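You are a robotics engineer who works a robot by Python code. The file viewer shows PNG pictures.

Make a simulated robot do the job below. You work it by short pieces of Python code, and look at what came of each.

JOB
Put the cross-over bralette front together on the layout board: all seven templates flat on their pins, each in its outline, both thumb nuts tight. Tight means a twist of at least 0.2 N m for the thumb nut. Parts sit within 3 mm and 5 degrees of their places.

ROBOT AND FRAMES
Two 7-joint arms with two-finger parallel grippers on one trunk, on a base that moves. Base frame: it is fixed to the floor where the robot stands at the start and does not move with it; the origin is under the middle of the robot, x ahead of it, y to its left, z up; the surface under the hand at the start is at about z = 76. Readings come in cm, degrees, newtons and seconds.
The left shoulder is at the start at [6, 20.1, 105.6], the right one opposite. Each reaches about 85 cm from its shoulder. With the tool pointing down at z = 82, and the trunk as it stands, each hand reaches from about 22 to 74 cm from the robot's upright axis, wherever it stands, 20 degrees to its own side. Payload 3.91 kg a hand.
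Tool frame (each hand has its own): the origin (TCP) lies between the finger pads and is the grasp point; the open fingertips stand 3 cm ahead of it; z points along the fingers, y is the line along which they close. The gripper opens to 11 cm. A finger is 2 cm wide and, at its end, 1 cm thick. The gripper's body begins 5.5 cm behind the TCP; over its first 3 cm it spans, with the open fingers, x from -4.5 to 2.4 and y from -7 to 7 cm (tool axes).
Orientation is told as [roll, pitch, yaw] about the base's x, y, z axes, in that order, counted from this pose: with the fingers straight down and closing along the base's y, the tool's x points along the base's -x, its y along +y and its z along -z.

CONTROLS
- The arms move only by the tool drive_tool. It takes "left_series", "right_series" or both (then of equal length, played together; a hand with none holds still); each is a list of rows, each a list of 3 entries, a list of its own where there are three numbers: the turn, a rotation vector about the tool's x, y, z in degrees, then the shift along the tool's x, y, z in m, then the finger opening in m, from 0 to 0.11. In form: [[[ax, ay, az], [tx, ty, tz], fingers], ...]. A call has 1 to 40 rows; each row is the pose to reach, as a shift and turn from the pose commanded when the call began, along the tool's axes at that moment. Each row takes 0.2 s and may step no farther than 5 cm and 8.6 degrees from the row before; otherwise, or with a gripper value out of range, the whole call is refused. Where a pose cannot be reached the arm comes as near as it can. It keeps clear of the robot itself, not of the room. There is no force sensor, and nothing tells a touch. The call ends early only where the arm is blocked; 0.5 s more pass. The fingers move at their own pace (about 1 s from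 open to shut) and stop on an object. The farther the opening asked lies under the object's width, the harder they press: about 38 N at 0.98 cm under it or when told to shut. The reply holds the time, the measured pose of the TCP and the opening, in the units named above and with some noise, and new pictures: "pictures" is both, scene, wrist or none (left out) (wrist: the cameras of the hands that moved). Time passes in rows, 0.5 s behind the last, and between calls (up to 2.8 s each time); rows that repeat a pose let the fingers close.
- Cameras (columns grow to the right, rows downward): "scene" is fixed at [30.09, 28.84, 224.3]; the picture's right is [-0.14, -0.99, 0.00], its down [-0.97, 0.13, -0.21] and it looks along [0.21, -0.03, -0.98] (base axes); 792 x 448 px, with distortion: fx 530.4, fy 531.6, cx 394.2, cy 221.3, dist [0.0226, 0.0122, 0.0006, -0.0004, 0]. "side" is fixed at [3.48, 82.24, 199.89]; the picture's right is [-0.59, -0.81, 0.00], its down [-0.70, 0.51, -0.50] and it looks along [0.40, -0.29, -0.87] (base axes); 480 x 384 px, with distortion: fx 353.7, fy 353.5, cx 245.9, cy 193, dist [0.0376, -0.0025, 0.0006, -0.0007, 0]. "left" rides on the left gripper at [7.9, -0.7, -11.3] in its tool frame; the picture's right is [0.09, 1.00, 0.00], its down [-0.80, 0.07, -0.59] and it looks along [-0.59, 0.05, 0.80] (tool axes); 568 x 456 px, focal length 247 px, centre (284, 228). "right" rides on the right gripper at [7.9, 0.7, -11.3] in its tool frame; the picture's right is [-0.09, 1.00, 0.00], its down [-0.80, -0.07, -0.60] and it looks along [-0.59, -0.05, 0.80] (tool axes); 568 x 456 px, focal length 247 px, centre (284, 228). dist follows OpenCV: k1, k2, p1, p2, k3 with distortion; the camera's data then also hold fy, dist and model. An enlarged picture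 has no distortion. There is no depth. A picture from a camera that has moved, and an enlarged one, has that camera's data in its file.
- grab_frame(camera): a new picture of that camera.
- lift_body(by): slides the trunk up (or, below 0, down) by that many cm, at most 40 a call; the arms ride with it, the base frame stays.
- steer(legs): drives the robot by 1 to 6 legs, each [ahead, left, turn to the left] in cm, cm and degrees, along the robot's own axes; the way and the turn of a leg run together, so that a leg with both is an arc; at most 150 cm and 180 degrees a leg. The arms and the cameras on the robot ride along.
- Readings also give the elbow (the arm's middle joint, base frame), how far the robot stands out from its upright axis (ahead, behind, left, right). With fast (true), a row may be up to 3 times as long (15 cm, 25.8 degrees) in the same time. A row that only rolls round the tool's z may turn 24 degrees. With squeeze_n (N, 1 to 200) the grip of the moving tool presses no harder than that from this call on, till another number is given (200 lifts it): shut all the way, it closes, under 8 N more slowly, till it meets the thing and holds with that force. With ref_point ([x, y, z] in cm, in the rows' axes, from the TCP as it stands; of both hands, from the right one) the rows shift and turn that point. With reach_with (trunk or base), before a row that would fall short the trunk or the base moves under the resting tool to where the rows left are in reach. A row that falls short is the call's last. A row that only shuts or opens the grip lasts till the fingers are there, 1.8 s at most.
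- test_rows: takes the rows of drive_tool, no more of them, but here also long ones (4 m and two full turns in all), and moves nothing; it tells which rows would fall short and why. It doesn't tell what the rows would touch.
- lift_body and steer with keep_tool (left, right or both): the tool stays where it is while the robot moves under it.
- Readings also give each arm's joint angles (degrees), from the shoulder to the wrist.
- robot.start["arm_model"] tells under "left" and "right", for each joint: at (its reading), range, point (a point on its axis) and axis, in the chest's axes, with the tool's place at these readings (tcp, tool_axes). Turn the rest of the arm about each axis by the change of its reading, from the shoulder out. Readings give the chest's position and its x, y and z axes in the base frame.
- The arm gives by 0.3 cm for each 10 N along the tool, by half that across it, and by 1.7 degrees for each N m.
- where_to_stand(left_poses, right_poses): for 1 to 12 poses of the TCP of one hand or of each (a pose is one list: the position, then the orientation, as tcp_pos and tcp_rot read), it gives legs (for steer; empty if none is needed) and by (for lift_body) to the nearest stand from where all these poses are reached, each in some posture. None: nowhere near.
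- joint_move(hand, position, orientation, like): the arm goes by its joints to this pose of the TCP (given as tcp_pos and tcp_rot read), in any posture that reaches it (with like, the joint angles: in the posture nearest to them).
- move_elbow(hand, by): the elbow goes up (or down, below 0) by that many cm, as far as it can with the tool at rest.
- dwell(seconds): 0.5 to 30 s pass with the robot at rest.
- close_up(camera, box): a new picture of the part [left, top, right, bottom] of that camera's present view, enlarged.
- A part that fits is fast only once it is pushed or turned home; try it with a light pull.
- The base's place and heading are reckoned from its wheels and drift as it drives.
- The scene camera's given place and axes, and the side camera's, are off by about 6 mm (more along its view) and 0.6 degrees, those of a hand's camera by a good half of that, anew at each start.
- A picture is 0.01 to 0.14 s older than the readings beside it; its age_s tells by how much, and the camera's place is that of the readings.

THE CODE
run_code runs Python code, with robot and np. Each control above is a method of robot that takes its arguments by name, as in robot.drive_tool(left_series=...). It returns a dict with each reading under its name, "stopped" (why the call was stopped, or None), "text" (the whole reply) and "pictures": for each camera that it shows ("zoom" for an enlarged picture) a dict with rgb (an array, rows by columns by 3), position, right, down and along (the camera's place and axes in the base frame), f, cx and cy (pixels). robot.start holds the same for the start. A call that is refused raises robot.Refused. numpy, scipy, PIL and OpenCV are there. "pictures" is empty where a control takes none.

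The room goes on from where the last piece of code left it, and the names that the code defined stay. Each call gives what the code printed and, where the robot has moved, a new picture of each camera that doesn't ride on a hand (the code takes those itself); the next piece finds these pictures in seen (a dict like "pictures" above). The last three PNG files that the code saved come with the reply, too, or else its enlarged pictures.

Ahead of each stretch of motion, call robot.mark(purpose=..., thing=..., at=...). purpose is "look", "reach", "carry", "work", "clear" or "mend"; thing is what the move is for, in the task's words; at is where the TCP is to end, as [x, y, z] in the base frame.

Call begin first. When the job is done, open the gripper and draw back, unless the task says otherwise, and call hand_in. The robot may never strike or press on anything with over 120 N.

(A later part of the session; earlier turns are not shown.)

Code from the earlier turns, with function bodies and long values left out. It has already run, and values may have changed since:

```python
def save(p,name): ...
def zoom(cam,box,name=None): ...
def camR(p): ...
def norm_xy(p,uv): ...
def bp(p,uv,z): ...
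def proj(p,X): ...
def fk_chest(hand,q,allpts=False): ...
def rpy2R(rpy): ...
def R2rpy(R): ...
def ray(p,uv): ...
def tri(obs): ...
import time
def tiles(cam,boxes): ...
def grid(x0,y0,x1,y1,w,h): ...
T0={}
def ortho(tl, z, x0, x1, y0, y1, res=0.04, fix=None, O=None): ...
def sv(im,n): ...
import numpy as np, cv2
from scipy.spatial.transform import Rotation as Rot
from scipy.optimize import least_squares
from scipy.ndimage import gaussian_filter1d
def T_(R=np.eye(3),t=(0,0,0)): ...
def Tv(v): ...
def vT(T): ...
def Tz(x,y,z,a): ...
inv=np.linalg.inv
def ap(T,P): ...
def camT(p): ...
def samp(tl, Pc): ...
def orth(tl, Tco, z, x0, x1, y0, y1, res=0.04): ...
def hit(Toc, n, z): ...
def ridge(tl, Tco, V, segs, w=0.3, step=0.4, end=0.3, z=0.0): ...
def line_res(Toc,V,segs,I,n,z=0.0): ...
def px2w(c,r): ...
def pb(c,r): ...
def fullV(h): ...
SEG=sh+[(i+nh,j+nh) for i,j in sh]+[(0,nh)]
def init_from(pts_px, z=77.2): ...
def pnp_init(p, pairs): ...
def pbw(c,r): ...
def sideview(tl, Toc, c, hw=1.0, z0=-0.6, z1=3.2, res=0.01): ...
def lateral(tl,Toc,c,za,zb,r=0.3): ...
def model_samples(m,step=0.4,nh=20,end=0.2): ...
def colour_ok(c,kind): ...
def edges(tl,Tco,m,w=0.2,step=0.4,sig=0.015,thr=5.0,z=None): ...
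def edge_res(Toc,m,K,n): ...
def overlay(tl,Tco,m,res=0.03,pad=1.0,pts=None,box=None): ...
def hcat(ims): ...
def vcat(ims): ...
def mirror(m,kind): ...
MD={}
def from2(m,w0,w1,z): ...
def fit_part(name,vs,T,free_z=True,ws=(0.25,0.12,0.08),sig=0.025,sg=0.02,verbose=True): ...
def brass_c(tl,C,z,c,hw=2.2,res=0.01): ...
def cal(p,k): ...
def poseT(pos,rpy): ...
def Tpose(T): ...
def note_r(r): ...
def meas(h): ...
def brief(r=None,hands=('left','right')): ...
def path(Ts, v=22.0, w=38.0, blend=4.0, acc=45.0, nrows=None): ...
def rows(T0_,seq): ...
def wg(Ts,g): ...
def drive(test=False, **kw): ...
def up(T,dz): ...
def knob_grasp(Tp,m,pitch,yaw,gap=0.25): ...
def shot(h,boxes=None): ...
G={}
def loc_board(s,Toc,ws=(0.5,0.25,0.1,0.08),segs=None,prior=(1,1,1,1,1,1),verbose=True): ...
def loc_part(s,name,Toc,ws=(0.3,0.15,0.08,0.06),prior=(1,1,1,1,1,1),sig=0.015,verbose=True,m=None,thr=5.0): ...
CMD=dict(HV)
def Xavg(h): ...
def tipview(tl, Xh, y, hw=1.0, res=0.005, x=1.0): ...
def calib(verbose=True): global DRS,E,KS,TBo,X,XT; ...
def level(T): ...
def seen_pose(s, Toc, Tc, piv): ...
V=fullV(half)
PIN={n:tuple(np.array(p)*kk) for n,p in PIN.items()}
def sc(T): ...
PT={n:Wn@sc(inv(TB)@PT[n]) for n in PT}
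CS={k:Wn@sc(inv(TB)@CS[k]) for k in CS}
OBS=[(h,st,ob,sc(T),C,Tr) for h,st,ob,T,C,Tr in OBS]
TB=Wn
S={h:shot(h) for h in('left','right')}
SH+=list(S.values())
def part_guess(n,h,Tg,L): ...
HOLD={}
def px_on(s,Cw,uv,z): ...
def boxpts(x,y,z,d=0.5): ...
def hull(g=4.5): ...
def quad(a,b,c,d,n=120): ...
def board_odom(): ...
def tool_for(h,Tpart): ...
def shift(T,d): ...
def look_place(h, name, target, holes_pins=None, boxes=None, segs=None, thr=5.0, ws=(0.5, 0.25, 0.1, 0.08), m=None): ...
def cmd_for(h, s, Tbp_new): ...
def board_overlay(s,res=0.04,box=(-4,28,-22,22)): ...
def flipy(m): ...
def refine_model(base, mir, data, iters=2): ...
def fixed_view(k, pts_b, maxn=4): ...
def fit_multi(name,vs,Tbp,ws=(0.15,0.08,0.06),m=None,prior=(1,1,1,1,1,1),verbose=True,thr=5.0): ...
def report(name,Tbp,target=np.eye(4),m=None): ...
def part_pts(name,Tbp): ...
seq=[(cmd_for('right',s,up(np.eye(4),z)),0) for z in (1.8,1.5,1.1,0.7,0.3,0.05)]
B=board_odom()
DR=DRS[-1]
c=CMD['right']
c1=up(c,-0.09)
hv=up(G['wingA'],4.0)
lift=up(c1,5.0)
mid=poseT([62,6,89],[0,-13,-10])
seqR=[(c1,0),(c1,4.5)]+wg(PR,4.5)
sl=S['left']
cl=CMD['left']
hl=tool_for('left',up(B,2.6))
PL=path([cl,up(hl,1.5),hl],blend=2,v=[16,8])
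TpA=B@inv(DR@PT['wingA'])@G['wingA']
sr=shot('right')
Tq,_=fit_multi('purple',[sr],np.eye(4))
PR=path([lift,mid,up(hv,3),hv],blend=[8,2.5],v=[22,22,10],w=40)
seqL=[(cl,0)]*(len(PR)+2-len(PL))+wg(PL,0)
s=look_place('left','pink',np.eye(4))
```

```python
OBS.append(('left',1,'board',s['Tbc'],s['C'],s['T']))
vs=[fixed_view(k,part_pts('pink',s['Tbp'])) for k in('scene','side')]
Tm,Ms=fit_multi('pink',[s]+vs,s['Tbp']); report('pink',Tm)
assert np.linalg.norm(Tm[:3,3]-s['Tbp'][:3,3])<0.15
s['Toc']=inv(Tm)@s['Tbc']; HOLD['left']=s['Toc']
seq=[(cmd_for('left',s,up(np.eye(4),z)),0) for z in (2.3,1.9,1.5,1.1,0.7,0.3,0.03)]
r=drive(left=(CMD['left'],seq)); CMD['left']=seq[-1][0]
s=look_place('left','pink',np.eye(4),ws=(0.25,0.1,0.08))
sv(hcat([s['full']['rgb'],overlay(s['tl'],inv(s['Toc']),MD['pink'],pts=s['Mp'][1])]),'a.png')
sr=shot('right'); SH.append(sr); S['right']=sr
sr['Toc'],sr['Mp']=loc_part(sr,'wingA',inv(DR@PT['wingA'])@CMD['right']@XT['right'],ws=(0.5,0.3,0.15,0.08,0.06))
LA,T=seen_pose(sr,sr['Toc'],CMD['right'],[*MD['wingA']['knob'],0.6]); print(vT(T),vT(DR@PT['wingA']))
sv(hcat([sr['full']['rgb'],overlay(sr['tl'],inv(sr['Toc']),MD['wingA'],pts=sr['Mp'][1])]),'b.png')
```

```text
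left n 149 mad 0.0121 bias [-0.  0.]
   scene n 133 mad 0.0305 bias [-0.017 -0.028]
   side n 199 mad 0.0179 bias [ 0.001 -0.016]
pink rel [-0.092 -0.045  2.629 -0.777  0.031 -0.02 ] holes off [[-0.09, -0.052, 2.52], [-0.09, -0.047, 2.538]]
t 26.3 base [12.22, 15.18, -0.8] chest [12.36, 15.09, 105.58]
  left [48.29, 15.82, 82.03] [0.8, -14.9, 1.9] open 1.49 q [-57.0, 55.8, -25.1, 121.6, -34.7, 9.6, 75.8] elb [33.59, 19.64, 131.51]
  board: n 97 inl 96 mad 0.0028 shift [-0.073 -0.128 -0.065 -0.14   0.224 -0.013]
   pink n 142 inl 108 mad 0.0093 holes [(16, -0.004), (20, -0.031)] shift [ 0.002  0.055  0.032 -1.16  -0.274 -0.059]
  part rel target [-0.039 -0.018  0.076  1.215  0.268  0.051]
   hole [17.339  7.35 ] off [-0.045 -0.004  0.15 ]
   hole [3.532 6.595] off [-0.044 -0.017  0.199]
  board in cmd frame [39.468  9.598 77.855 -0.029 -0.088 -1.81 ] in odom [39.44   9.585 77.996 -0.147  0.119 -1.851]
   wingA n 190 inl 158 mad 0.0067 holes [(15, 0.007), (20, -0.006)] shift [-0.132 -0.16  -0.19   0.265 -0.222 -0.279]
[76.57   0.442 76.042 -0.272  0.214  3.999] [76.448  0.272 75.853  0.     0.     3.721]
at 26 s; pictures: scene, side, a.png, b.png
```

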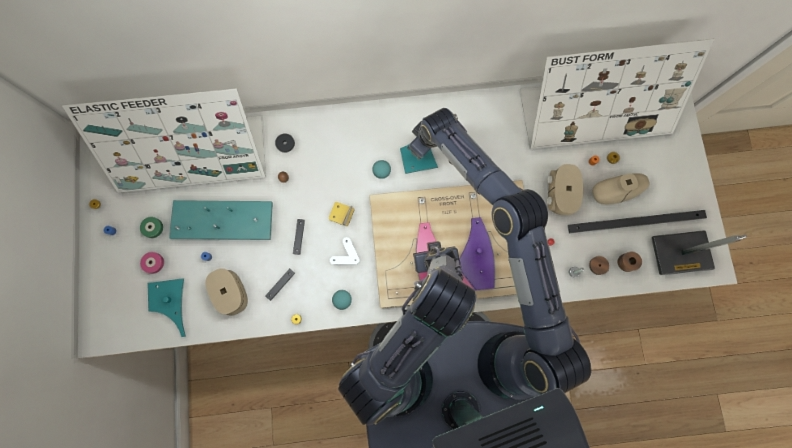

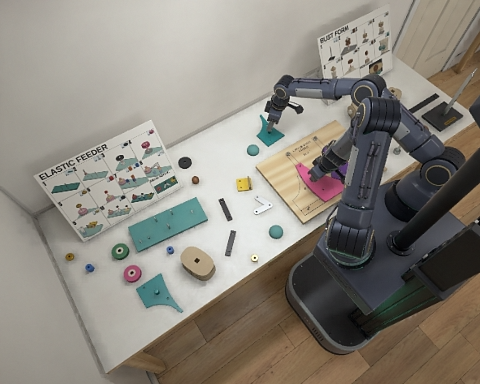

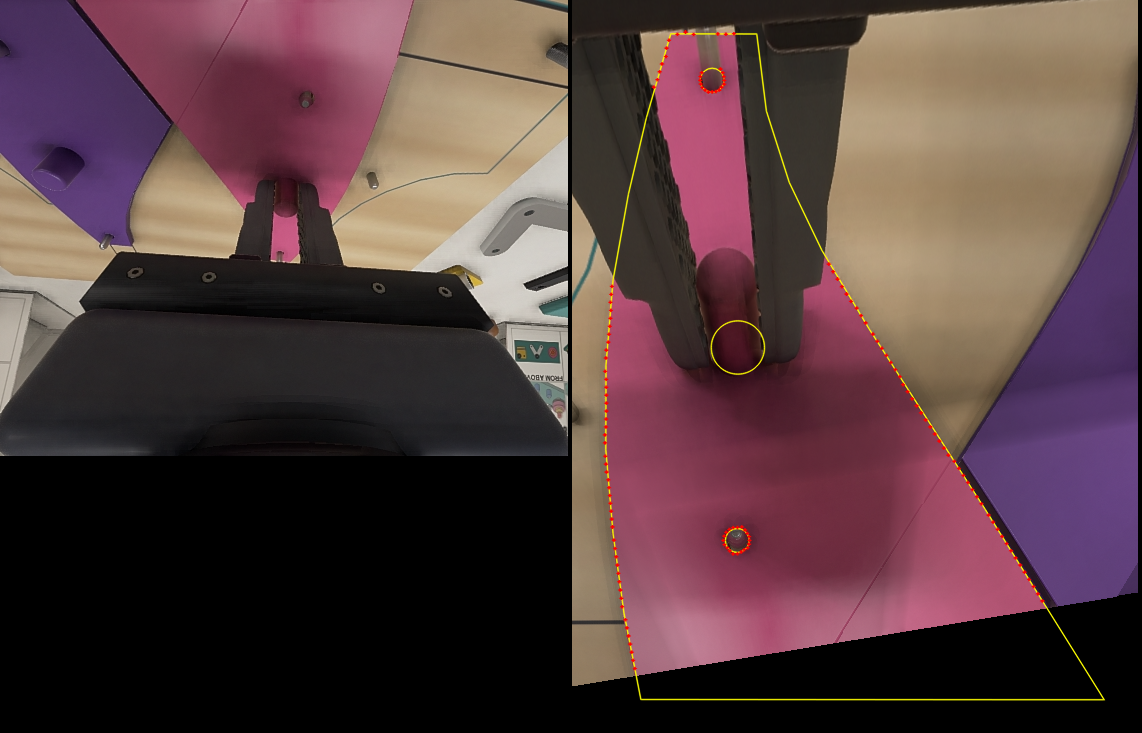

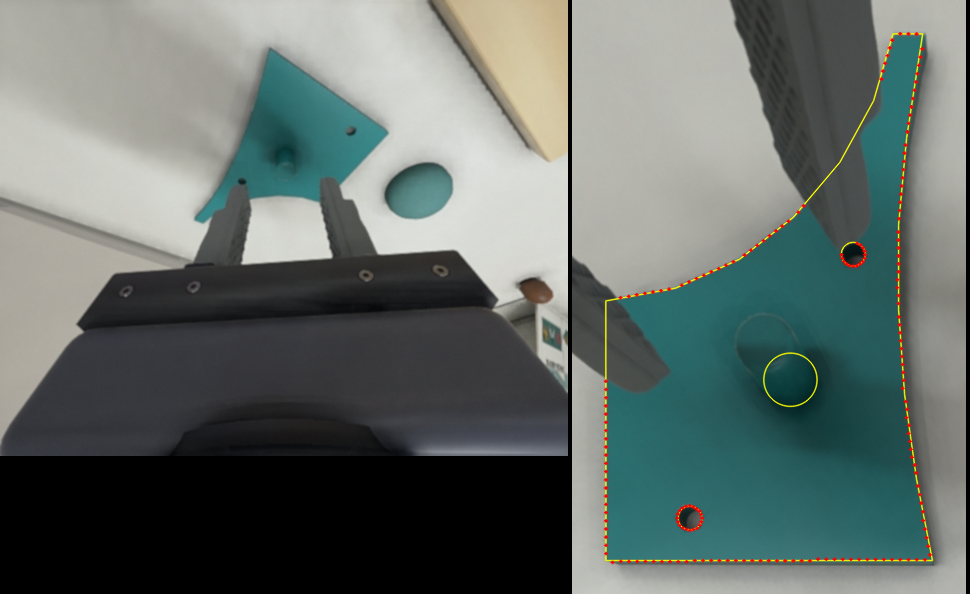

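```python
OBS.append(('left',1,'board',s['Tbc'],s['C'],s['T']))
c=CMD['left']; piv=ap(c,[0,0,3.4]); Rr=T_(t=piv)@T_(Rot.from_euler('x',-0.8,degrees=True).as_matrix())@T_(t=-piv)
c1=up(Rr@c,-0.08); lift=up(c1,5.0)
robot.mark(purpose='clear',thing='pink cup template',at=[float(x) for x in lift[:3,3]])
r=drive(left=(c,[(c1,0),(c1,4.5)]+wg(path([c1,lift],v=14),4.5))); CMD['left']=lift
sl=shot('left'); SH.append(sl); sl['Tbc'],sl['Mb']=loc_board(sl,inv(B)@meas('left')@XT['left'],ws=(0.4,0.2,0.1,0.08)); OBS.append(('left',1,'board',sl['Tbc'],sl['C'],sl['T']))
Tq,_=fit_multi('pink',[sl],np.eye(4),prior=(1,1,1,.1,.1,1)); report('pink',Tq)
OBS.append(('right',1,'wingA',sr['Toc'],sr['C'],sr['T']))
calib()
sr['Toc'],sr['Mp']=loc_part(sr,'wingA',inv(LA)@CMD['right']@XT['right'],prior=(1,1,1,.1,.1,1))
LA,T=seen_pose(sr,sr['Toc'],CMD['right'],[*MD['wingA']['knob'],0.6]); print(vT(T),vT(DRS[-1]@PT['wingA']))
sv(sl['full']['rgb'],'a.png')
```

```text
t 28.8 base [12.22, 15.18, -0.8] chest [12.35, 15.11, 105.58]
  left [48.51, 15.77, 86.95] [0.3, -15.4, 2.0] open 4.51 q [-56.2, 45.8, -22.3, 122.2, -33.6, 18.3, 72.1] elb [31.83, 24.4, 134.68]
  board: n 193 inl 175 mad 0.0044 shift [-0.026 -0.193 -0.132  0.     0.142 -0.074]
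   left n 183 mad 0.0243 bias [-0.013 -0.024]
pink rel [-0.183 -0.05   0.198 -0.054  0.139 -0.074] holes off [[-0.173, -0.072, 0.149], [-0.174, -0.055, 0.183]]
E [-0.225 -0.032 -0.096 -0.15   0.197 -0.197] [-0.03  -0.067 -0.053  0.054 -0.058  0.245] fc [ 0.041  0.012 -0.029] k -0.0009
board in odom [39.384  9.567 78.022  0.     0.    -1.703]
   wingA n 190 inl 155 mad 0.0065 holes [(15, 0.008), (20, -0.006)] shift [ 0.042  0.023 -0.095  0.235 -0.15   0.037]
[76.531  0.42  76.057 -0.241  0.142  3.962] [76.464  0.281 75.947  0.     0.     3.684]
at 29 s; pictures: scene, side, a.png
```

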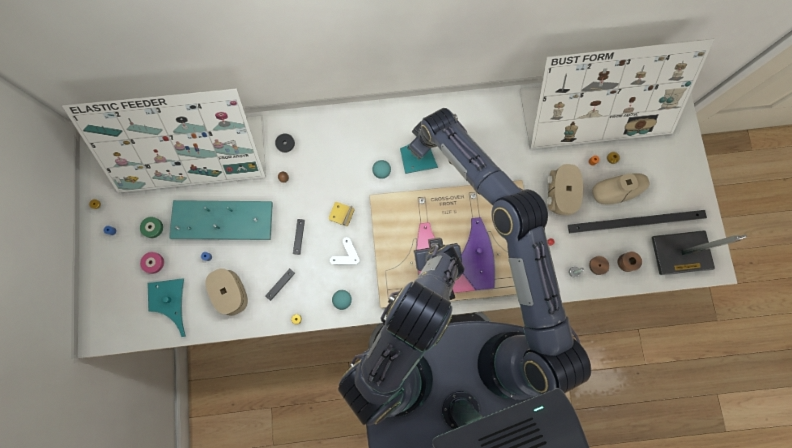

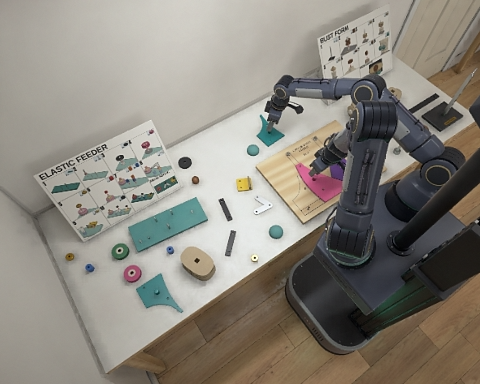

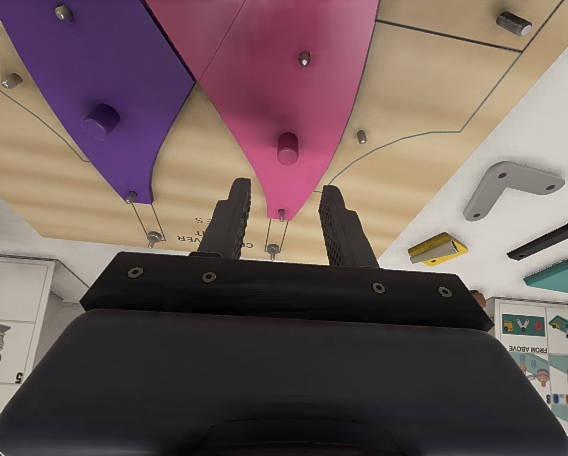

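```python
lib7=r'''
def edges(tl,Tco,m,w=0.2,step=0.4,sig=0.015,thr=5.0,z=None):
    P,N,K=model_samples(m,step); z=m['t'] if z is None else z
    cam=inv(Tco)[:3,3]; wd=np.sum((cam[:2]-P)*N,1)/(cam[2]-z+m['t'])*m['t']   # seen width of the side face
    Tn=np.c_[N[:,1],-N[:,0]]; ds=0.005
    o=np.arange(-w-0.06,w+0.0601,ds); tt=np.linspace(-1,1,5)[None,:]*np.where(K<0,0.03,0.1)[:,None]
    G=P[:,None,None]+N[:,None,None]*o[None,:,None,None]+Tn[:,None,None]*tt[:,None,:,None]
    C=samp(tl,ap(Tco,np.concatenate([G,np.full(G.shape[:-1]+(1,),z)],-1))).mean(2)
    keep=[];off=[]
    for k in range(len(P)):
        c=C[k]
        if np.isnan(c).any() or not colour_ok(c[:8].mean(0),m['kind']): continue
        if w<0.13 and 0.01<wd[k]<4.5*sig: continue
        g=np.linalg.norm(gaussian_filter1d(c,sig/ds,axis=0,order=1),axis=1)*(sig/ds)*2.5
        hi=w if (wd[k]<4.5*sig or w>0.2) else min(w,wd[k]*0.6)
        pk=[i for i in range(10,len(o)-10) if g[i]>=g[i-1] and g[i]>g[i+1] and g[i]>thr and o[i]<=hi]
        if not pk: continue
        if w>0.2 and wd[k]>0: gm=max(g[i] for i in pk); i=[i for i in pk if g[i]>0.3*gm][0]
        else: i=max(pk,key=lambda i:g[i])
        keep.append(k); off.append(o[i]+ds*0.5*(g[i-1]-g[i+1])/(g[i-1]-2*g[i]+g[i+1]))
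    keep=np.array(keep,int)
    if not len(keep): return keep,np.zeros((0,3))
    Q=P[keep]+N[keep]*np.array(off)[:,None]; n=ap(Tco,np.c_[Q,np.full(len(Q),z)])
    return K[keep],n/n[:,2:]
'''
open('lib7.py','w').write(lib7); exec(lib7)
Tq,Ms=fit_multi('pink',[sl],np.eye(4),prior=(1,1,1,.3,.3,1)); report('pink',Tq)
e=edge_res(inv(Tq)@sl['Tbc'],MD['pink'],*Ms[0]); print({int(k):float(np.median(e[Ms[0][0]==k]).round(3)) for k in np.unique(Ms[0][0])})
Tq,_=fit_multi('purple',[sl],np.eye(4),prior=(1,1,1,.3,.3,1)); report('purple',Tq)
sv(orth(sl['tl'],inv(sl['Tbc']),0.6,0,10,-6,12,0.015),'a.png')
for k in ('scene','side'): 
    for n in('pink','wingA','strap1'):
        T=PT[n]; M=edges(T0[k],inv(CS[k])@T,MD[n],w=0.1,step=0.25,sig=0.025); e=edge_res(inv(T)@CS[k],MD[n],*M); print(k,n,len(e),np.median(e[M[0]>=0]).round(3),np.median(e[M[0]<0]).round(3),np.median(abs(e)).round(3))
```

```text
left n 183 mad 0.0117 bias [-0.     0.009]
pink rel [-0.072 -0.024  0.044  0.116  0.096 -0.171] holes off [[-0.05, -0.076, 0.03], [-0.052, -0.035, 0.052]]
{-2: -0.012, -1: -0.001, 0: 0.005, 1: -0.018, 2: -0.026, 3: 0.019, 4: 0.013, 5: 0.008, 6: 0.011, 8: -0.037, 9: -0.022, 10: 0.01, 11: 0.012, 12: 0.009, 13: 0.05, 14: 0.011, 15: 0.009}
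   left n 118 mad 0.003 bias [-0. -0.]
purple rel [-0.001 -0.109 -0.011  0.12   0.043  0.347] holes off [[0.044, -0.004, -0.039], [0.039, -0.087, -0.027]]
scene pink 256 0.028 -0.019 0.027
scene wingA 176 0.007 -0.001 0.01
scene strap1 118 -0.005 -0.001 0.022
side pink 248 0.019 -0.001 0.019
side wingA 210 0.003 -0.005 0.012
side strap1 92 -0.002 -0.013 0.005
at 29 s; pictures: a.png
```

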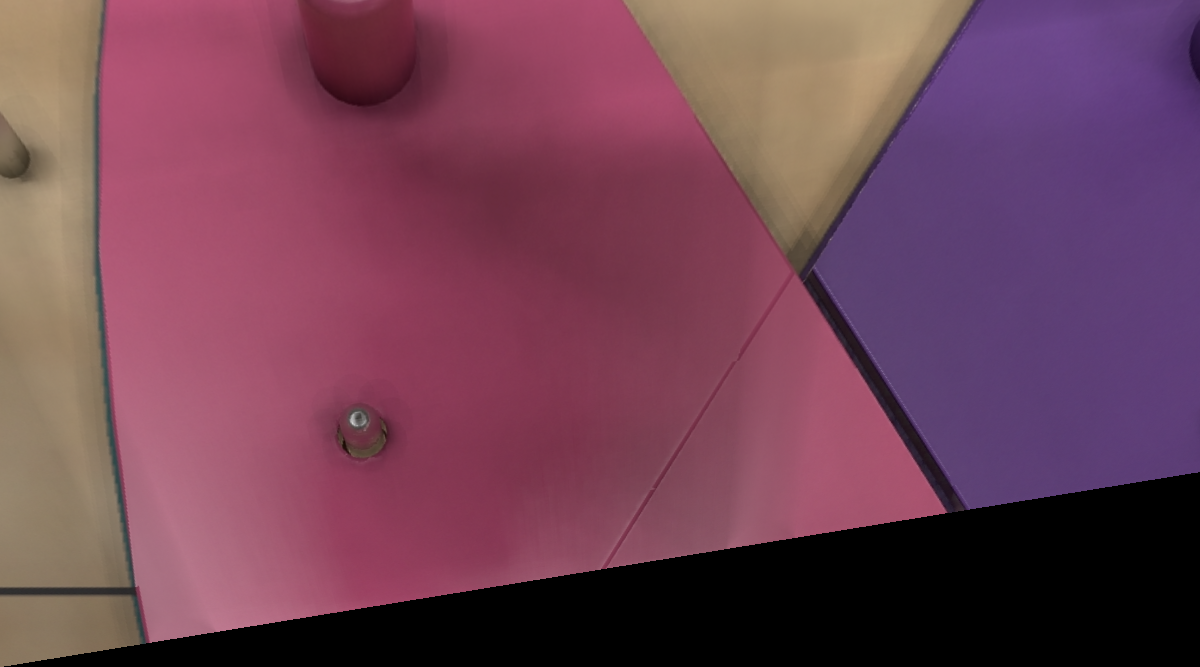

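```python
sr['Toc'],sr['Mp']=loc_part(sr,'wingA',sr['Toc'],ws=(0.15,0.08,0.06),prior=(1,1,1,.2,.2,1))
LA,T=seen_pose(sr,sr['Toc'],CMD['right'],[*MD['wingA']['knob'],0.6]); print(vT(T))
DR=DRS[-1]; B=board_odom()
G['wingA']=g=knob_grasp(LA,MD['wingA'],11,40); print(Tpose(g))
def flat_grasp(Tp,yaw_off=0,at=(0,0),gap=0.1):
    L=level(Tp); p=ap(L,[*at,0]); yaw=np.degrees(np.arctan2(L[1,0],L[0,0]))+yaw_off
    return poseT([p[0],p[1],p[2]+gap+3.0],[0,0,yaw])
P=DR@PT['strap1']; P[2,3]=75.97
G['strap1']=flat_grasp(P); hs=up(G['strap1'],4.0); print(Tpose(hs))
cl=CMD['left']
PL=path([cl,up(hs,3.5),hs],blend=3,v=[22,10])
seqR=wg(path([CMD['right'],g],v=8,nrows=4),4.5)+[(g,0)]*2
robot.mark(purpose='reach',thing='left wing template',at=[float(x) for x in g[:3,3]])
r=drive(right=(CMD['right'],seqR),left=(cl,wg(PL,4.5))); CMD['right']=g; CMD['left']=hs
s=shot('right'); SH.append(s); S['right']=s
s['Toc'],s['Mp']=loc_part(s,'wingA',inv(LA)@g@XT['right'],prior=(1,1,1,.3,.3,1)); HOLD['right']=s['Toc']
print('  knob base in tool',ap(XT['right']@inv(s['Toc']),[*MD['wingA']['knob'],0.6]),vT(g@XT['right']@inv(s['Toc'])))
sv(hcat([s['full']['rgb'],overlay(s['tl'],inv(s['Toc']),MD['wingA'],pts=s['Mp'][1])]),'a.png')
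sl=shot('left'); SH.append(sl); S['left']=sl
sl['Toc'],sl['Mp']=loc_part(sl,'strap1',inv(P)@hs@XT['left'],ws=(0.4,0.25,0.15,0.08,0.06),prior=(1,1,1,.2,.2,1))
print(vT(hs@XT['left']@inv(sl['Toc'])),vT(P))
sv(hcat([sl['full']['rgb'],overlay(sl['tl'],inv(sl['Toc']),MD['strap1'],pts=sl['Mp'][1],res=0.015)]),'b.png')
```

```text
wingA n 157 inl 130 mad 0.0065 holes [(14, 0.01), (18, -0.009)] shift [ 0.035 -0.02   0.024  0.016  0.169  0.144]
[76.495  0.438 76.033 -0.251 -0.028  3.818]
[ 79.403  14.411  79.958   0.    -11.     40.   ]
[ 59.351  52.039  83.07    0.      0.    -12.89 ]
t 32.3 base [12.22, 15.18, -0.8] chest [12.35, 15.33, 105.73]
  left [59.36, 52.18, 83.25] [0.0, -0.1, -12.8] open 4.51 q [21.6, 40.0, -0.6, 94.3, -28.3, 41.2, -13.8] elb [38.11, 51.6, 127.62]
  right [79.33, 14.48, 80.05] [0.1, -10.8, 39.7] open 1.47 q [-13.3, 80.6, 1.6, 41.0, -19.8, 54.8, -17.0] elb [50.58, 0.24, 113.53]
   wingA n 169 inl 154 mad 0.0039 holes [(19, 0.006), (20, -0.007)] shift [0.112 0.075 0.01  0.286 0.237 0.153]
  knob base in tool [ 0.358 -0.022  3.443] [76.388  0.358 75.962 -0.278 -0.246  3.665]
   strap1 n 133 inl 122 mad 0.0017 holes [(19, -0.023), (18, -0.021)] shift [-0.101  0.149 -0.089 -0.018 -0.504  0.076]
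[ 59.417  51.87   76.059   0.075   0.5   -12.966] [ 59.351  52.039  75.97    0.      0.    -12.89 ]
at 32 s; pictures: scene, side, a.png, b.png
```

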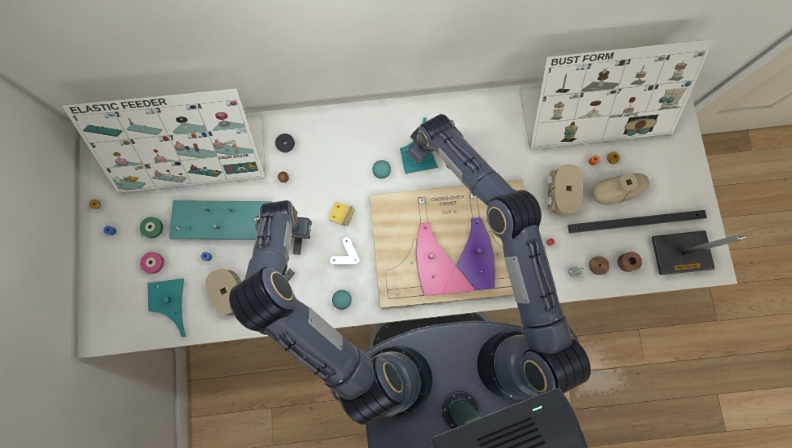

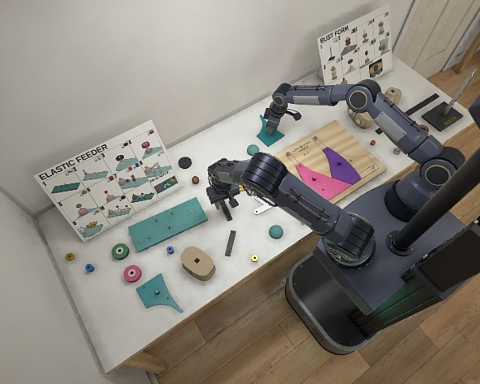

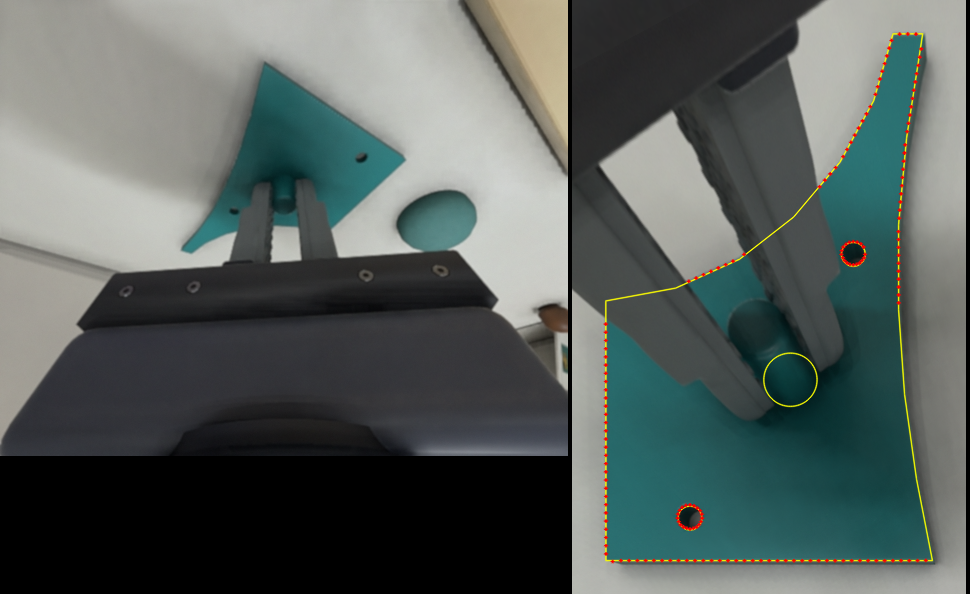

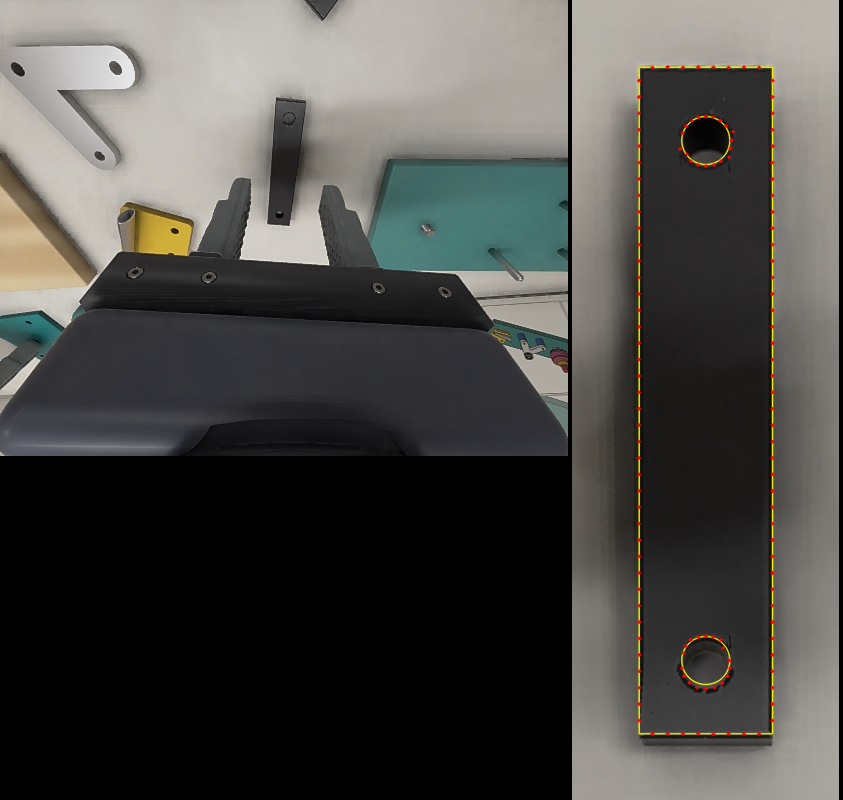

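```python
c=CMD['right']; hv=tool_for('right',up(B,2.8))
PR=path([c,shift(c,[-0.5,0,7.3]),shift(hv,[2,0,1.8]),hv],blend=[4,2.5],v=[14,22,10])
robot.mark(purpose='carry',thing='left wing template',at=[float(x) for x in tool_for('right',B)[:3,3]])
r=drive(right=(c,wg(PR,0))); CMD['right']=hv
s=look_place('right','wingA',np.eye(4))
sv(hcat([s['full']['rgb'],overlay(s['tl'],inv(s['Toc']),MD['wingA'],pts=s['Mp'][1])]),'a.png'); sv(board_overlay(s),'b.png')
vs=[fixed_view(k,part_pts('wingA',s['Tbp'])) for k in('scene','side')]
Tm,Ms=fit_multi('wingA',[s]+vs,s['Tbp'],prior=(1,1,1,.1,.1,1)); report('wingA',Tm)
sv(hcat([overlay(v['tl'],inv(v['Tbc'])@Tm,MD['wingA'],pts=M[1]) for v,M in zip(vs,Ms[1:])]),'c.png')
```

```text
t 35.5 base [12.22, 15.18, -0.8] chest [12.3, 15.25, 105.54]
  right [43.68, 23.36, 85.01] [0.0, -10.8, 34.7] open 1.47 q [-58.1, 52.3, -12.1, 116.4, -20.0, 17.6, 33.0] elb [32.36, 9.15, 132.5]
  board: n 39 inl 39 mad 0.0001 shift [ 0.279 -0.144 -0.344 -0.069  0.016 -0.121]
   wingA n 163 inl 147 mad 0.0041 holes [(19, -0.001), (20, -0.017)] shift [ 0.    -0.001 -0.008  0.032 -0.06  -0.001]
  part rel target [-0.423  0.126  3.185 -0.466 -0.117  0.162]
   hole [ 7.931 12.107] off [-0.457  0.148  3.103]
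   hole [ 0.02  17.006] off [-0.471  0.126  3.047]
  board in cmd frame [39.794  9.452 77.642  0.437  0.171 -1.863] in odom [39.782  9.501 77.876  0.031  0.1   -1.795]
   right n 165 mad 0.004 bias [-0.    -0.001]
   scene n 15 mad 0.0423 bias [ 0.001 -0.041]
   side n 8 mad 0.0297 bias [0.019 0.025]
wingA rel [-0.421  0.125  3.178 -0.441 -0.124  0.173] holes off [[-0.458, 0.149, 3.102], [-0.472, 0.125, 3.047]]
at 36 s; pictures: scene, side, a.png, b.png, c.png
```

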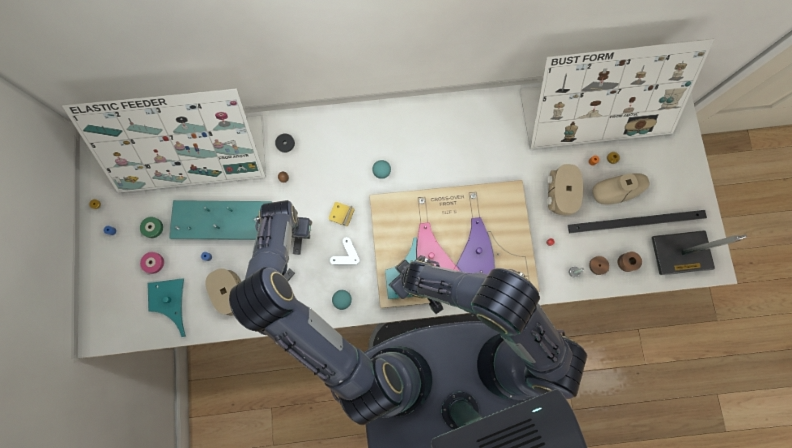

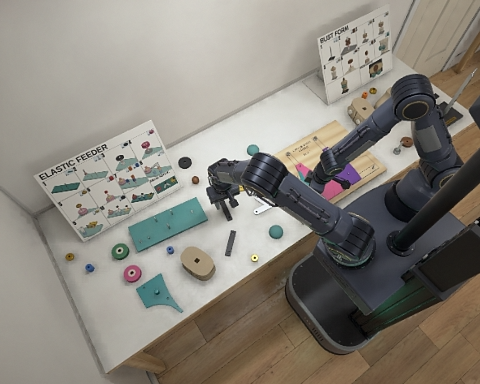

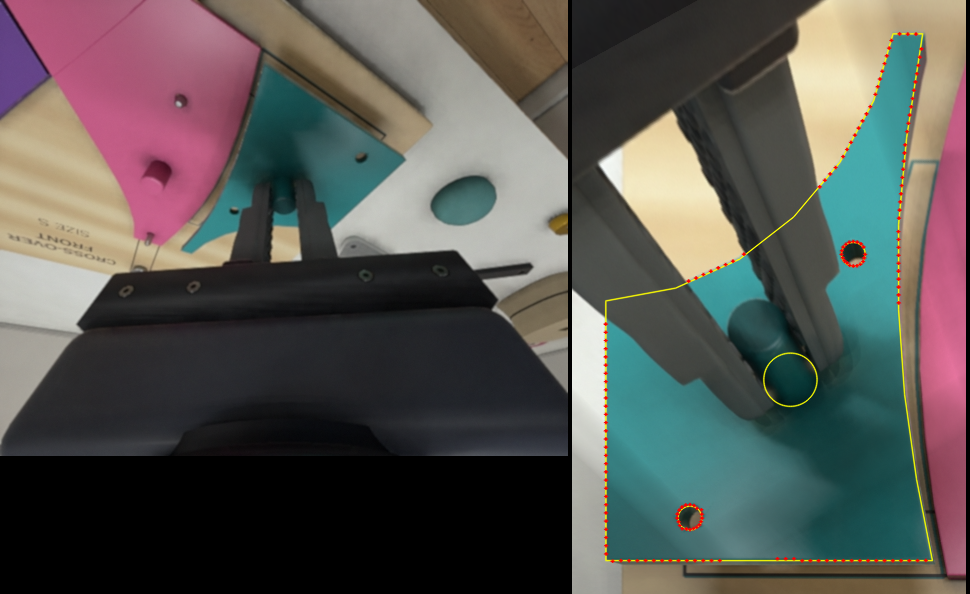

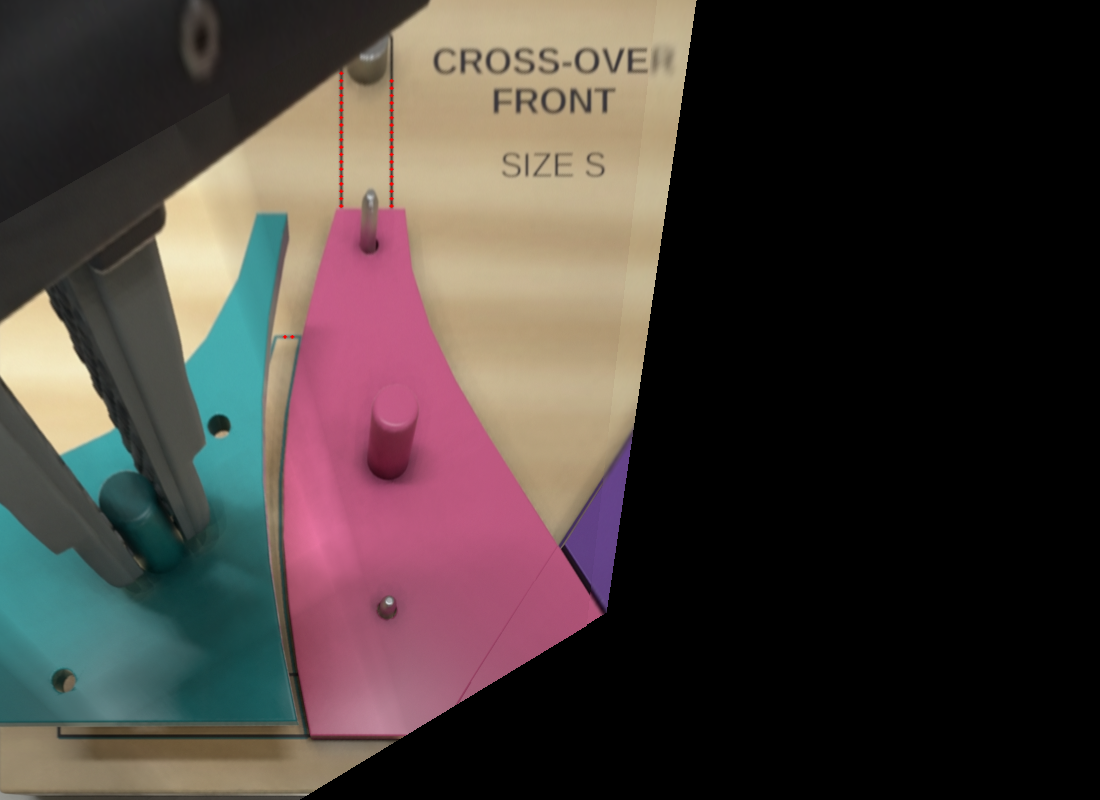

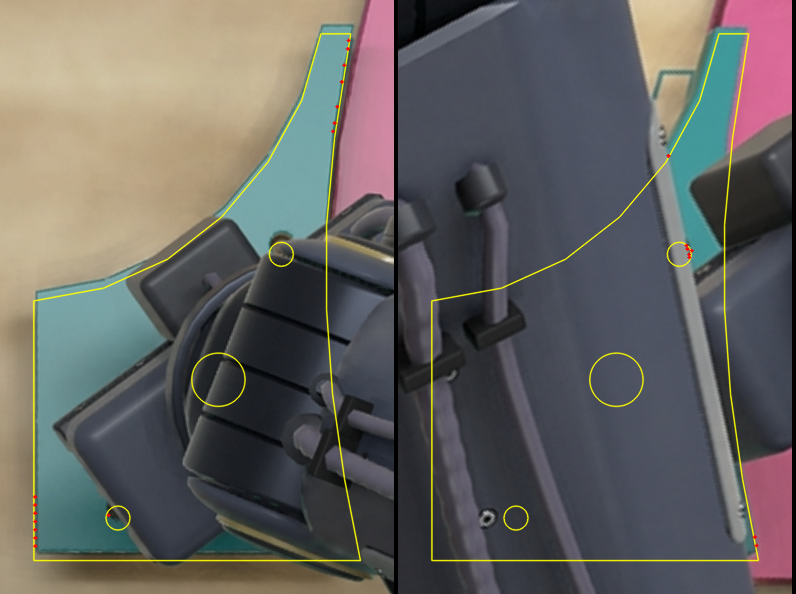

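```python
REFT=orth(T0['scene'],inv(CS['scene'])@TB,0,19,27,-6,6,0.02).astype(np.float32)[...,:2].mean(2)
TXT=[(a,b) for a,bs in((25.25,(3.9,2.6,1.3,0,-1.3,-2.6,-3.9)),(23.75,(1.6,0.5,-0.6,-1.7)),(21.25,(1.3,0.1,-1.3))) for b in bs]
# bottom line under the wings, as the ridge finder sees it in the start views
Vb=np.array([[-1.25,19.0],[-1.25,10.4],[-1.25,-19.0],[-1.25,-10.4]])
for k in('scene','left','right'):
    Tb=inv(TB)@CS[k]; I,n=ridge(T0[k],inv(Tb),Vb,[(0,1),(2,3)],w=0.1); q=hit(Tb,n,0); print(k,[np.median(q[I==i,0]).round(3) for i in(0,1) if (I==i).any()])
lib8=r'''
def text_meas(tl,Tbc,w=0.4):
    im=orth(tl,inv(Tbc),0,19,27,-6,6,0.02).astype(np.float32)[...,:2].mean(2); P=[];Q=[]; R=int(w/0.02); h=32
    im=cv2.GaussianBlur(im,(0,0),1.5); ref=cv2.GaussianBlur(REFT,(0,0),1.0)
    for a,b in TXT:
        r,c=int(round((27-a)/0.02)),int(round((6-b)/0.02)); win=im[r-h-R:r+h+R+1,c-h-R:c+h+R+1]
        if win.min()<=1: continue
        cc=cv2.matchTemplate(win,ref[r-h:r+h+1,c-h:c+h+1],cv2.TM_CCOEFF_NORMED); i,j=np.unravel_index(cc.argmax(),cc.shape)
        if cc[i,j]<0.85 or min(i,j)==0 or max(i,j)==2*R: continue
        di=0.5*(cc[i-1,j]-cc[i+1,j])/(cc[i-1,j]-2*cc[i,j]+cc[i+1,j]); dj=0.5*(cc[i,j-1]-cc[i,j+1])/(cc[i,j-1]-2*cc[i,j]+cc[i,j+1])
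        P.append([27-r*0.02,6-c*0.02]); Q.append([27-(r+i-R+di)*0.02,6-(c+j-R+dj)*0.02,0])
    if not P: return np.zeros((0,2)),np.zeros((0,3))
    n=ap(inv(Tbc),Q); return np.array(P),n/n[:,2:]
def joint(vs,objs,ws=(0.3,0.15,0.08,0.06),verbose=True,camprior=(.3,.3,.3,.25,.25,.3)):
    # vs: views with 'Tbc'; hand views are free. objs: dict name -> (Tbp, prior6). Updates v['Tbc'], returns poses
    fx=[v['h'] in('scene','side') for v in vs]; free=[i for i,q in enumerate(fx) if not q]; names=list(objs)
    C0=[v.get('Tbc0',v['Tbc']).copy() for v in vs]; x=np.zeros(6*(len(free)+len(names)))
    for j,i in enumerate(free): x[6*j:6*j+6]=vT(inv(C0[i])@vs[i]['Tbc'])
    cs={n:T_(t=[*np.mean([h[0] for h in MD[n]['holes']],0),0]) for n in names}
    def un(x):
        C=list(C0)
        for j,i in enumerate(free): C[i]=C0[i]@Tv(x[6*j:6*j+6])
        k=6*len(free); return C,{n:objs[n][0]@cs[n]@Tv(x[k+6*j:k+6*j+6])@inv(cs[n]) for j,n in enumerate(names)}
    pr=np.concatenate([camprior]*len(free)+[objs[n][1] for n in names])
    for w in ws:
        C,O=un(x); Me={};Mr={};Mt={}
        for i,v in enumerate(vs):
            if not fx[i]:
                try: Mr[i]=ridge(v['tl'],inv(C[i]),VX,SEGX,w=max(w,0.08),step=0.3)
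                except Exception: pass
                Mt[i]=text_meas(v['tl'],C[i])
            for n in names:
                if n in v.get('ignore',()): continue
                M=edges(v['tl'],inv(C[i])@O[n],MD[n],w=max(w,0.1) if fx[i] else w,step=0.3,sig=0.025 if fx[i] else 0.015)
                if len(M[0])>=8: Me[i,n]=M
        k=max(1,w/0.08)
        def parts(x):
            C,O=un(x); out={}
            for i,M in Mr.items(): out[i,'lines']=(line_res(C[i],VX,SEGX,*M),0.007)
            for i,(P,n) in Mt.items():
                if len(P): out[i,'text']=((hit(C[i],n,0)[:,:2]-P).ravel(),0.012)
            for (i,n),M in Me.items(): out[i,n]=(edge_res(inv(O[n])@C[i],MD[n],*M),0.022 if fx[i] else 0.012)
            return out
        f=lambda x:np.concatenate([x/pr*3]+[e/(s*k) for e,s in parts(x).values()])
        def loss(z):
            r=np.empty((3,len(z))); t=1+z; r[0]=np.log1p(z); r[1]=1/t; r[2]=-1/t**2; n=len(pr); r[0,:n]=z[:n]; r[1,:n]=1; r[2,:n]=0; return r
        x=least_squares(f,x,loss=loss).x
    C,O=un(x)
    for v,c in zip(vs,C): v['Tbc']=c
    if verbose:
        print('  ',{(vs[i]['h'],n):(len(e),float(np.median(abs(e)).round(3))) for (i,n),(e,s) in parts(x).items() if len(e)})
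        for j,i in enumerate(free): print('   cam',vs[i]['h'],x[6*j:6*j+6])
    return O,Me
PLACED={'purple':np.eye(4),'pink':np.eye(4)}
FLAT=(.2,.2,.02,.05,.05,1.0)
def look2(h,name,target,others,boxes=None,fixed=('scene','side'),ws=(0.3,0.15,0.08,0.06),s=None,extra=()):
    if s is None: s=shot(h,boxes); SH.append(s)
    S[h]=s; s['Tbc']=s['Tbc0']=inv(board_odom())@meas(h)@XT[h]; T=s['Tbc']@inv(HOLD[h])
    pts=np.vstack([part_pts(name,T)]+[part_pts(n,PLACED[n]) for n in others])
    vs=[s]+[fixed_view(k,pts) for k in fixed]+list(extra)
    O,Me=joint(vs,{name:(T,(.5,.5,.5,.6,.6,1.5)),**{n:(PLACED[n],FLAT) for n in others}},ws=ws)
    s['Tbp']=O[name]; s['Toc']=inv(O[name])@s['Tbc']; print('   in-hand change',vT(s['Toc']@inv(HOLD[h]))); HOLD[h]=s['Toc']
    report(name,O[name],target)
    for n in others: report(n,O[n],TGT[n])
    print('   board in cmd frame',vT(CMD[h]@XT[h]@inv(s['Tbc'])))
    sv(hcat([overlay(v['tl'],inv(v['Tbc'])@O[name],MD[name],pts=Me[i,name][1] if (i,name) in Me else None,res=0.03 if name!='band' else 0.04) for i,v in enumerate(vs)]),'b.png'); sv(s['full']['rgb'],'a.png')
    return s,O,vs
'''
open('lib8.py','w').write(lib8); exec(lib8)
TGT={n:np.eye(4) for n in('pink','purple','wingA','wingB')}
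sa=(PIN['cupt'][0]+PIN['strap'][0])/2; print(PIN)
TGT['strap1']=Tz(sa,-7.353,0.6,0); TGT['strap2']=Tz(sa,7.353,0.6,0); TGT['band']=Tz(0.02,0,0.6,0)
```

```text
scene [np.float64(-1.219), np.float64(-1.225)]
left [np.float64(-1.217)]
right [np.float64(-1.216), np.float64(-1.226)]
{'stud': (np.float64(0.02009), np.float64(17.006185)), 'wing': (np.float64(7.931308074247355), np.float64(12.107153321853277)), 'cupl': (np.float64(3.5329884929008792), np.float64(6.596489843394081)), 'cupt': (np.float64(17.326788582299304), np.float64(7.356705277772238)), 'strap': (np.float64(25.14276479435001), np.float64(7.349200687679767))}
at 36 s; pictures: none, as the robot has not moved
```

```python
VX=np.vstack([V,[[-1.217,19.2],[-1.217,10.2],[-1.225,-19.2],[-1.225,-10.2]]]); SEGX=SEG+[(len(V),len(V)+1),(len(V)+2,len(V)+3)]
t=time.time(); s,O,vs=look2('right','wingA',np.eye(4),['pink','purple'],s=S['right']); print(time.time()-t)
```

```text
{('right', 'lines'): (36, 0.074), ('right', 'text'): (26, 0.226), ('right', 'wingA'): (140, 0.005), ('right', 'pink'): (87, 0.013), ('scene', 'wingA'): (24, 0.06), ('scene', 'pink'): (78, 0.033), ('scene', 'purple'): (65, 0.027), ('side', 'wingA'): (29, 0.037), ('side', 'pink'): (91, 0.041), ('side', 'purple'): (57, 0.054)}
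   cam right [ 0.  0.  0. -0.  0. -0.]
   in-hand change [-0.  0. -0.  0. -0.  0.]
wingA rel [-0.018  0.071  3.04  -0.436 -0.016  0.069] holes off [[-0.033, 0.081, 2.95], [-0.039, 0.071, 2.911]]
pink rel [-0. -0. -0.  0. -0. -0.] holes off [[-0.0, -0.0, -0.0], [-0.0, -0.0, -0.0]]
purple rel [ 0. -0.  0. -0.  0.  0.] holes off [[0.0, -0.0, 0.0], [0.0, -0.0, 0.0]]
   board in cmd frame [39.397  9.517 77.789  0.405  0.07  -1.771]
11.157275199890137
at 36 s; pictures: b.png, a.png
```

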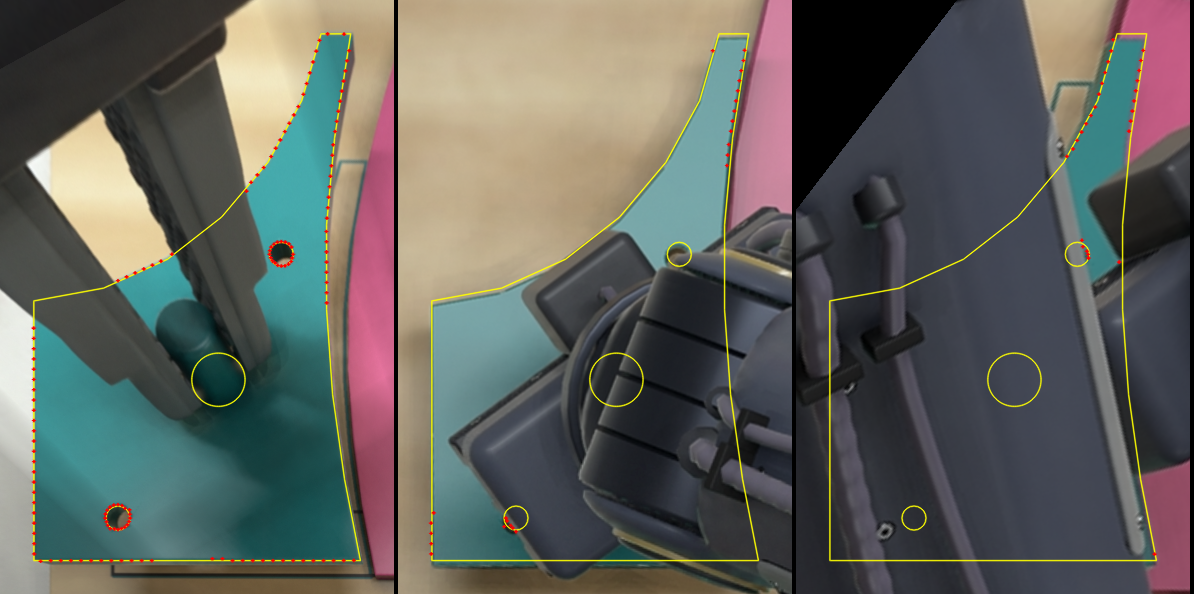

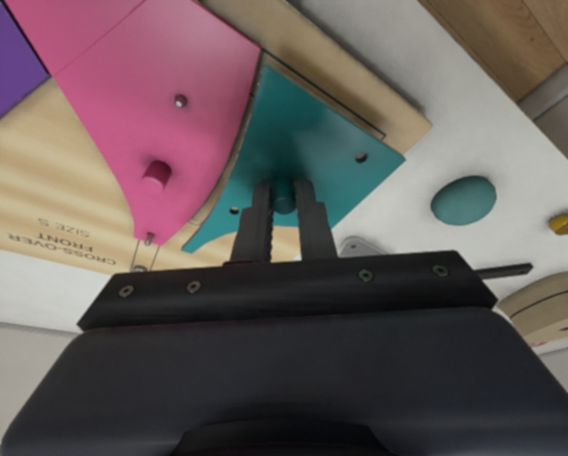

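```python
lib8=lib8.replace("x=least_squares(f,x,loss=loss).x","x=gn(f,x,len(pr))")+r'''
def gn(f,x,npr,its=12):
    x=x.copy()
    for it in range(its):
        r=f(x)
        if it%4==0: J=np.array([(f(x+1e-4*e)-r)/1e-4 for e in np.eye(len(x))]).T
        w=1/(1+(r/(1.5*max(1,4-it)))**2); w[:npr]=1
        x-=np.linalg.solve(J.T@(J*w[:,None]),J.T@(w*r))
    return x
def colour_ok(c,kind):
    r,g,b=c
    if kind=='pink': return r>1.25*g and r>b*1.08 and b>g*1.05
    if kind=='purple': return b>1.3*g and r>1.08*g
    if kind=='teal': return g>1.22*r and b>1.15*r and g>0.93*b
    if kind=='black': return max(c)<150 and max(c)-min(c)<24
    if kind=='brass': return r>1.35*b and g>1.2*b
    return True
'''
open('lib8.py','w').write(lib8); P_=PLACED; exec(lib8)
s,O,vs=look2('right','wingA',np.eye(4),['pink','purple'],s=S['right'])
```

```text
{('right', 'lines'): (68, 0.011), ('right', 'text'): (26, 0.008), ('right', 'wingA'): (146, 0.01), ('right', 'pink'): (166, 0.007), ('scene', 'wingA'): (87, 0.052), ('scene', 'pink'): (78, 0.02), ('scene', 'purple'): (72, 0.036), ('side', 'wingA'): (42, 0.022), ('side', 'pink'): (92, 0.011), ('side', 'purple'): (57, 0.01)}
   cam right [ 0.043 -0.151 -0.052 -0.067  0.2    0.038]
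   in-hand change [-0.017  0.016 -0.033  0.03  -0.122 -0.068]
wingA rel [-0.132  0.072  2.971 -0.291  0.131  0.257] holes off [[-0.187, 0.107, 2.891], [-0.209, 0.071, 2.884]]
pink rel [-0.093  0.04   0.029 -0.014 -0.004 -0.259] holes off [[-0.06, -0.039, 0.028], [-0.063, 0.024, 0.027]]
purple rel [-0.032 -0.088  0.011 -0.004  0.007  0.404] holes off [[0.019, 0.034, 0.009], [0.014, -0.063, 0.011]]
   board in cmd frame [39.529  9.487 77.892  0.229  0.048 -1.89 ]
at 36 s; pictures: b.png, a.png
```

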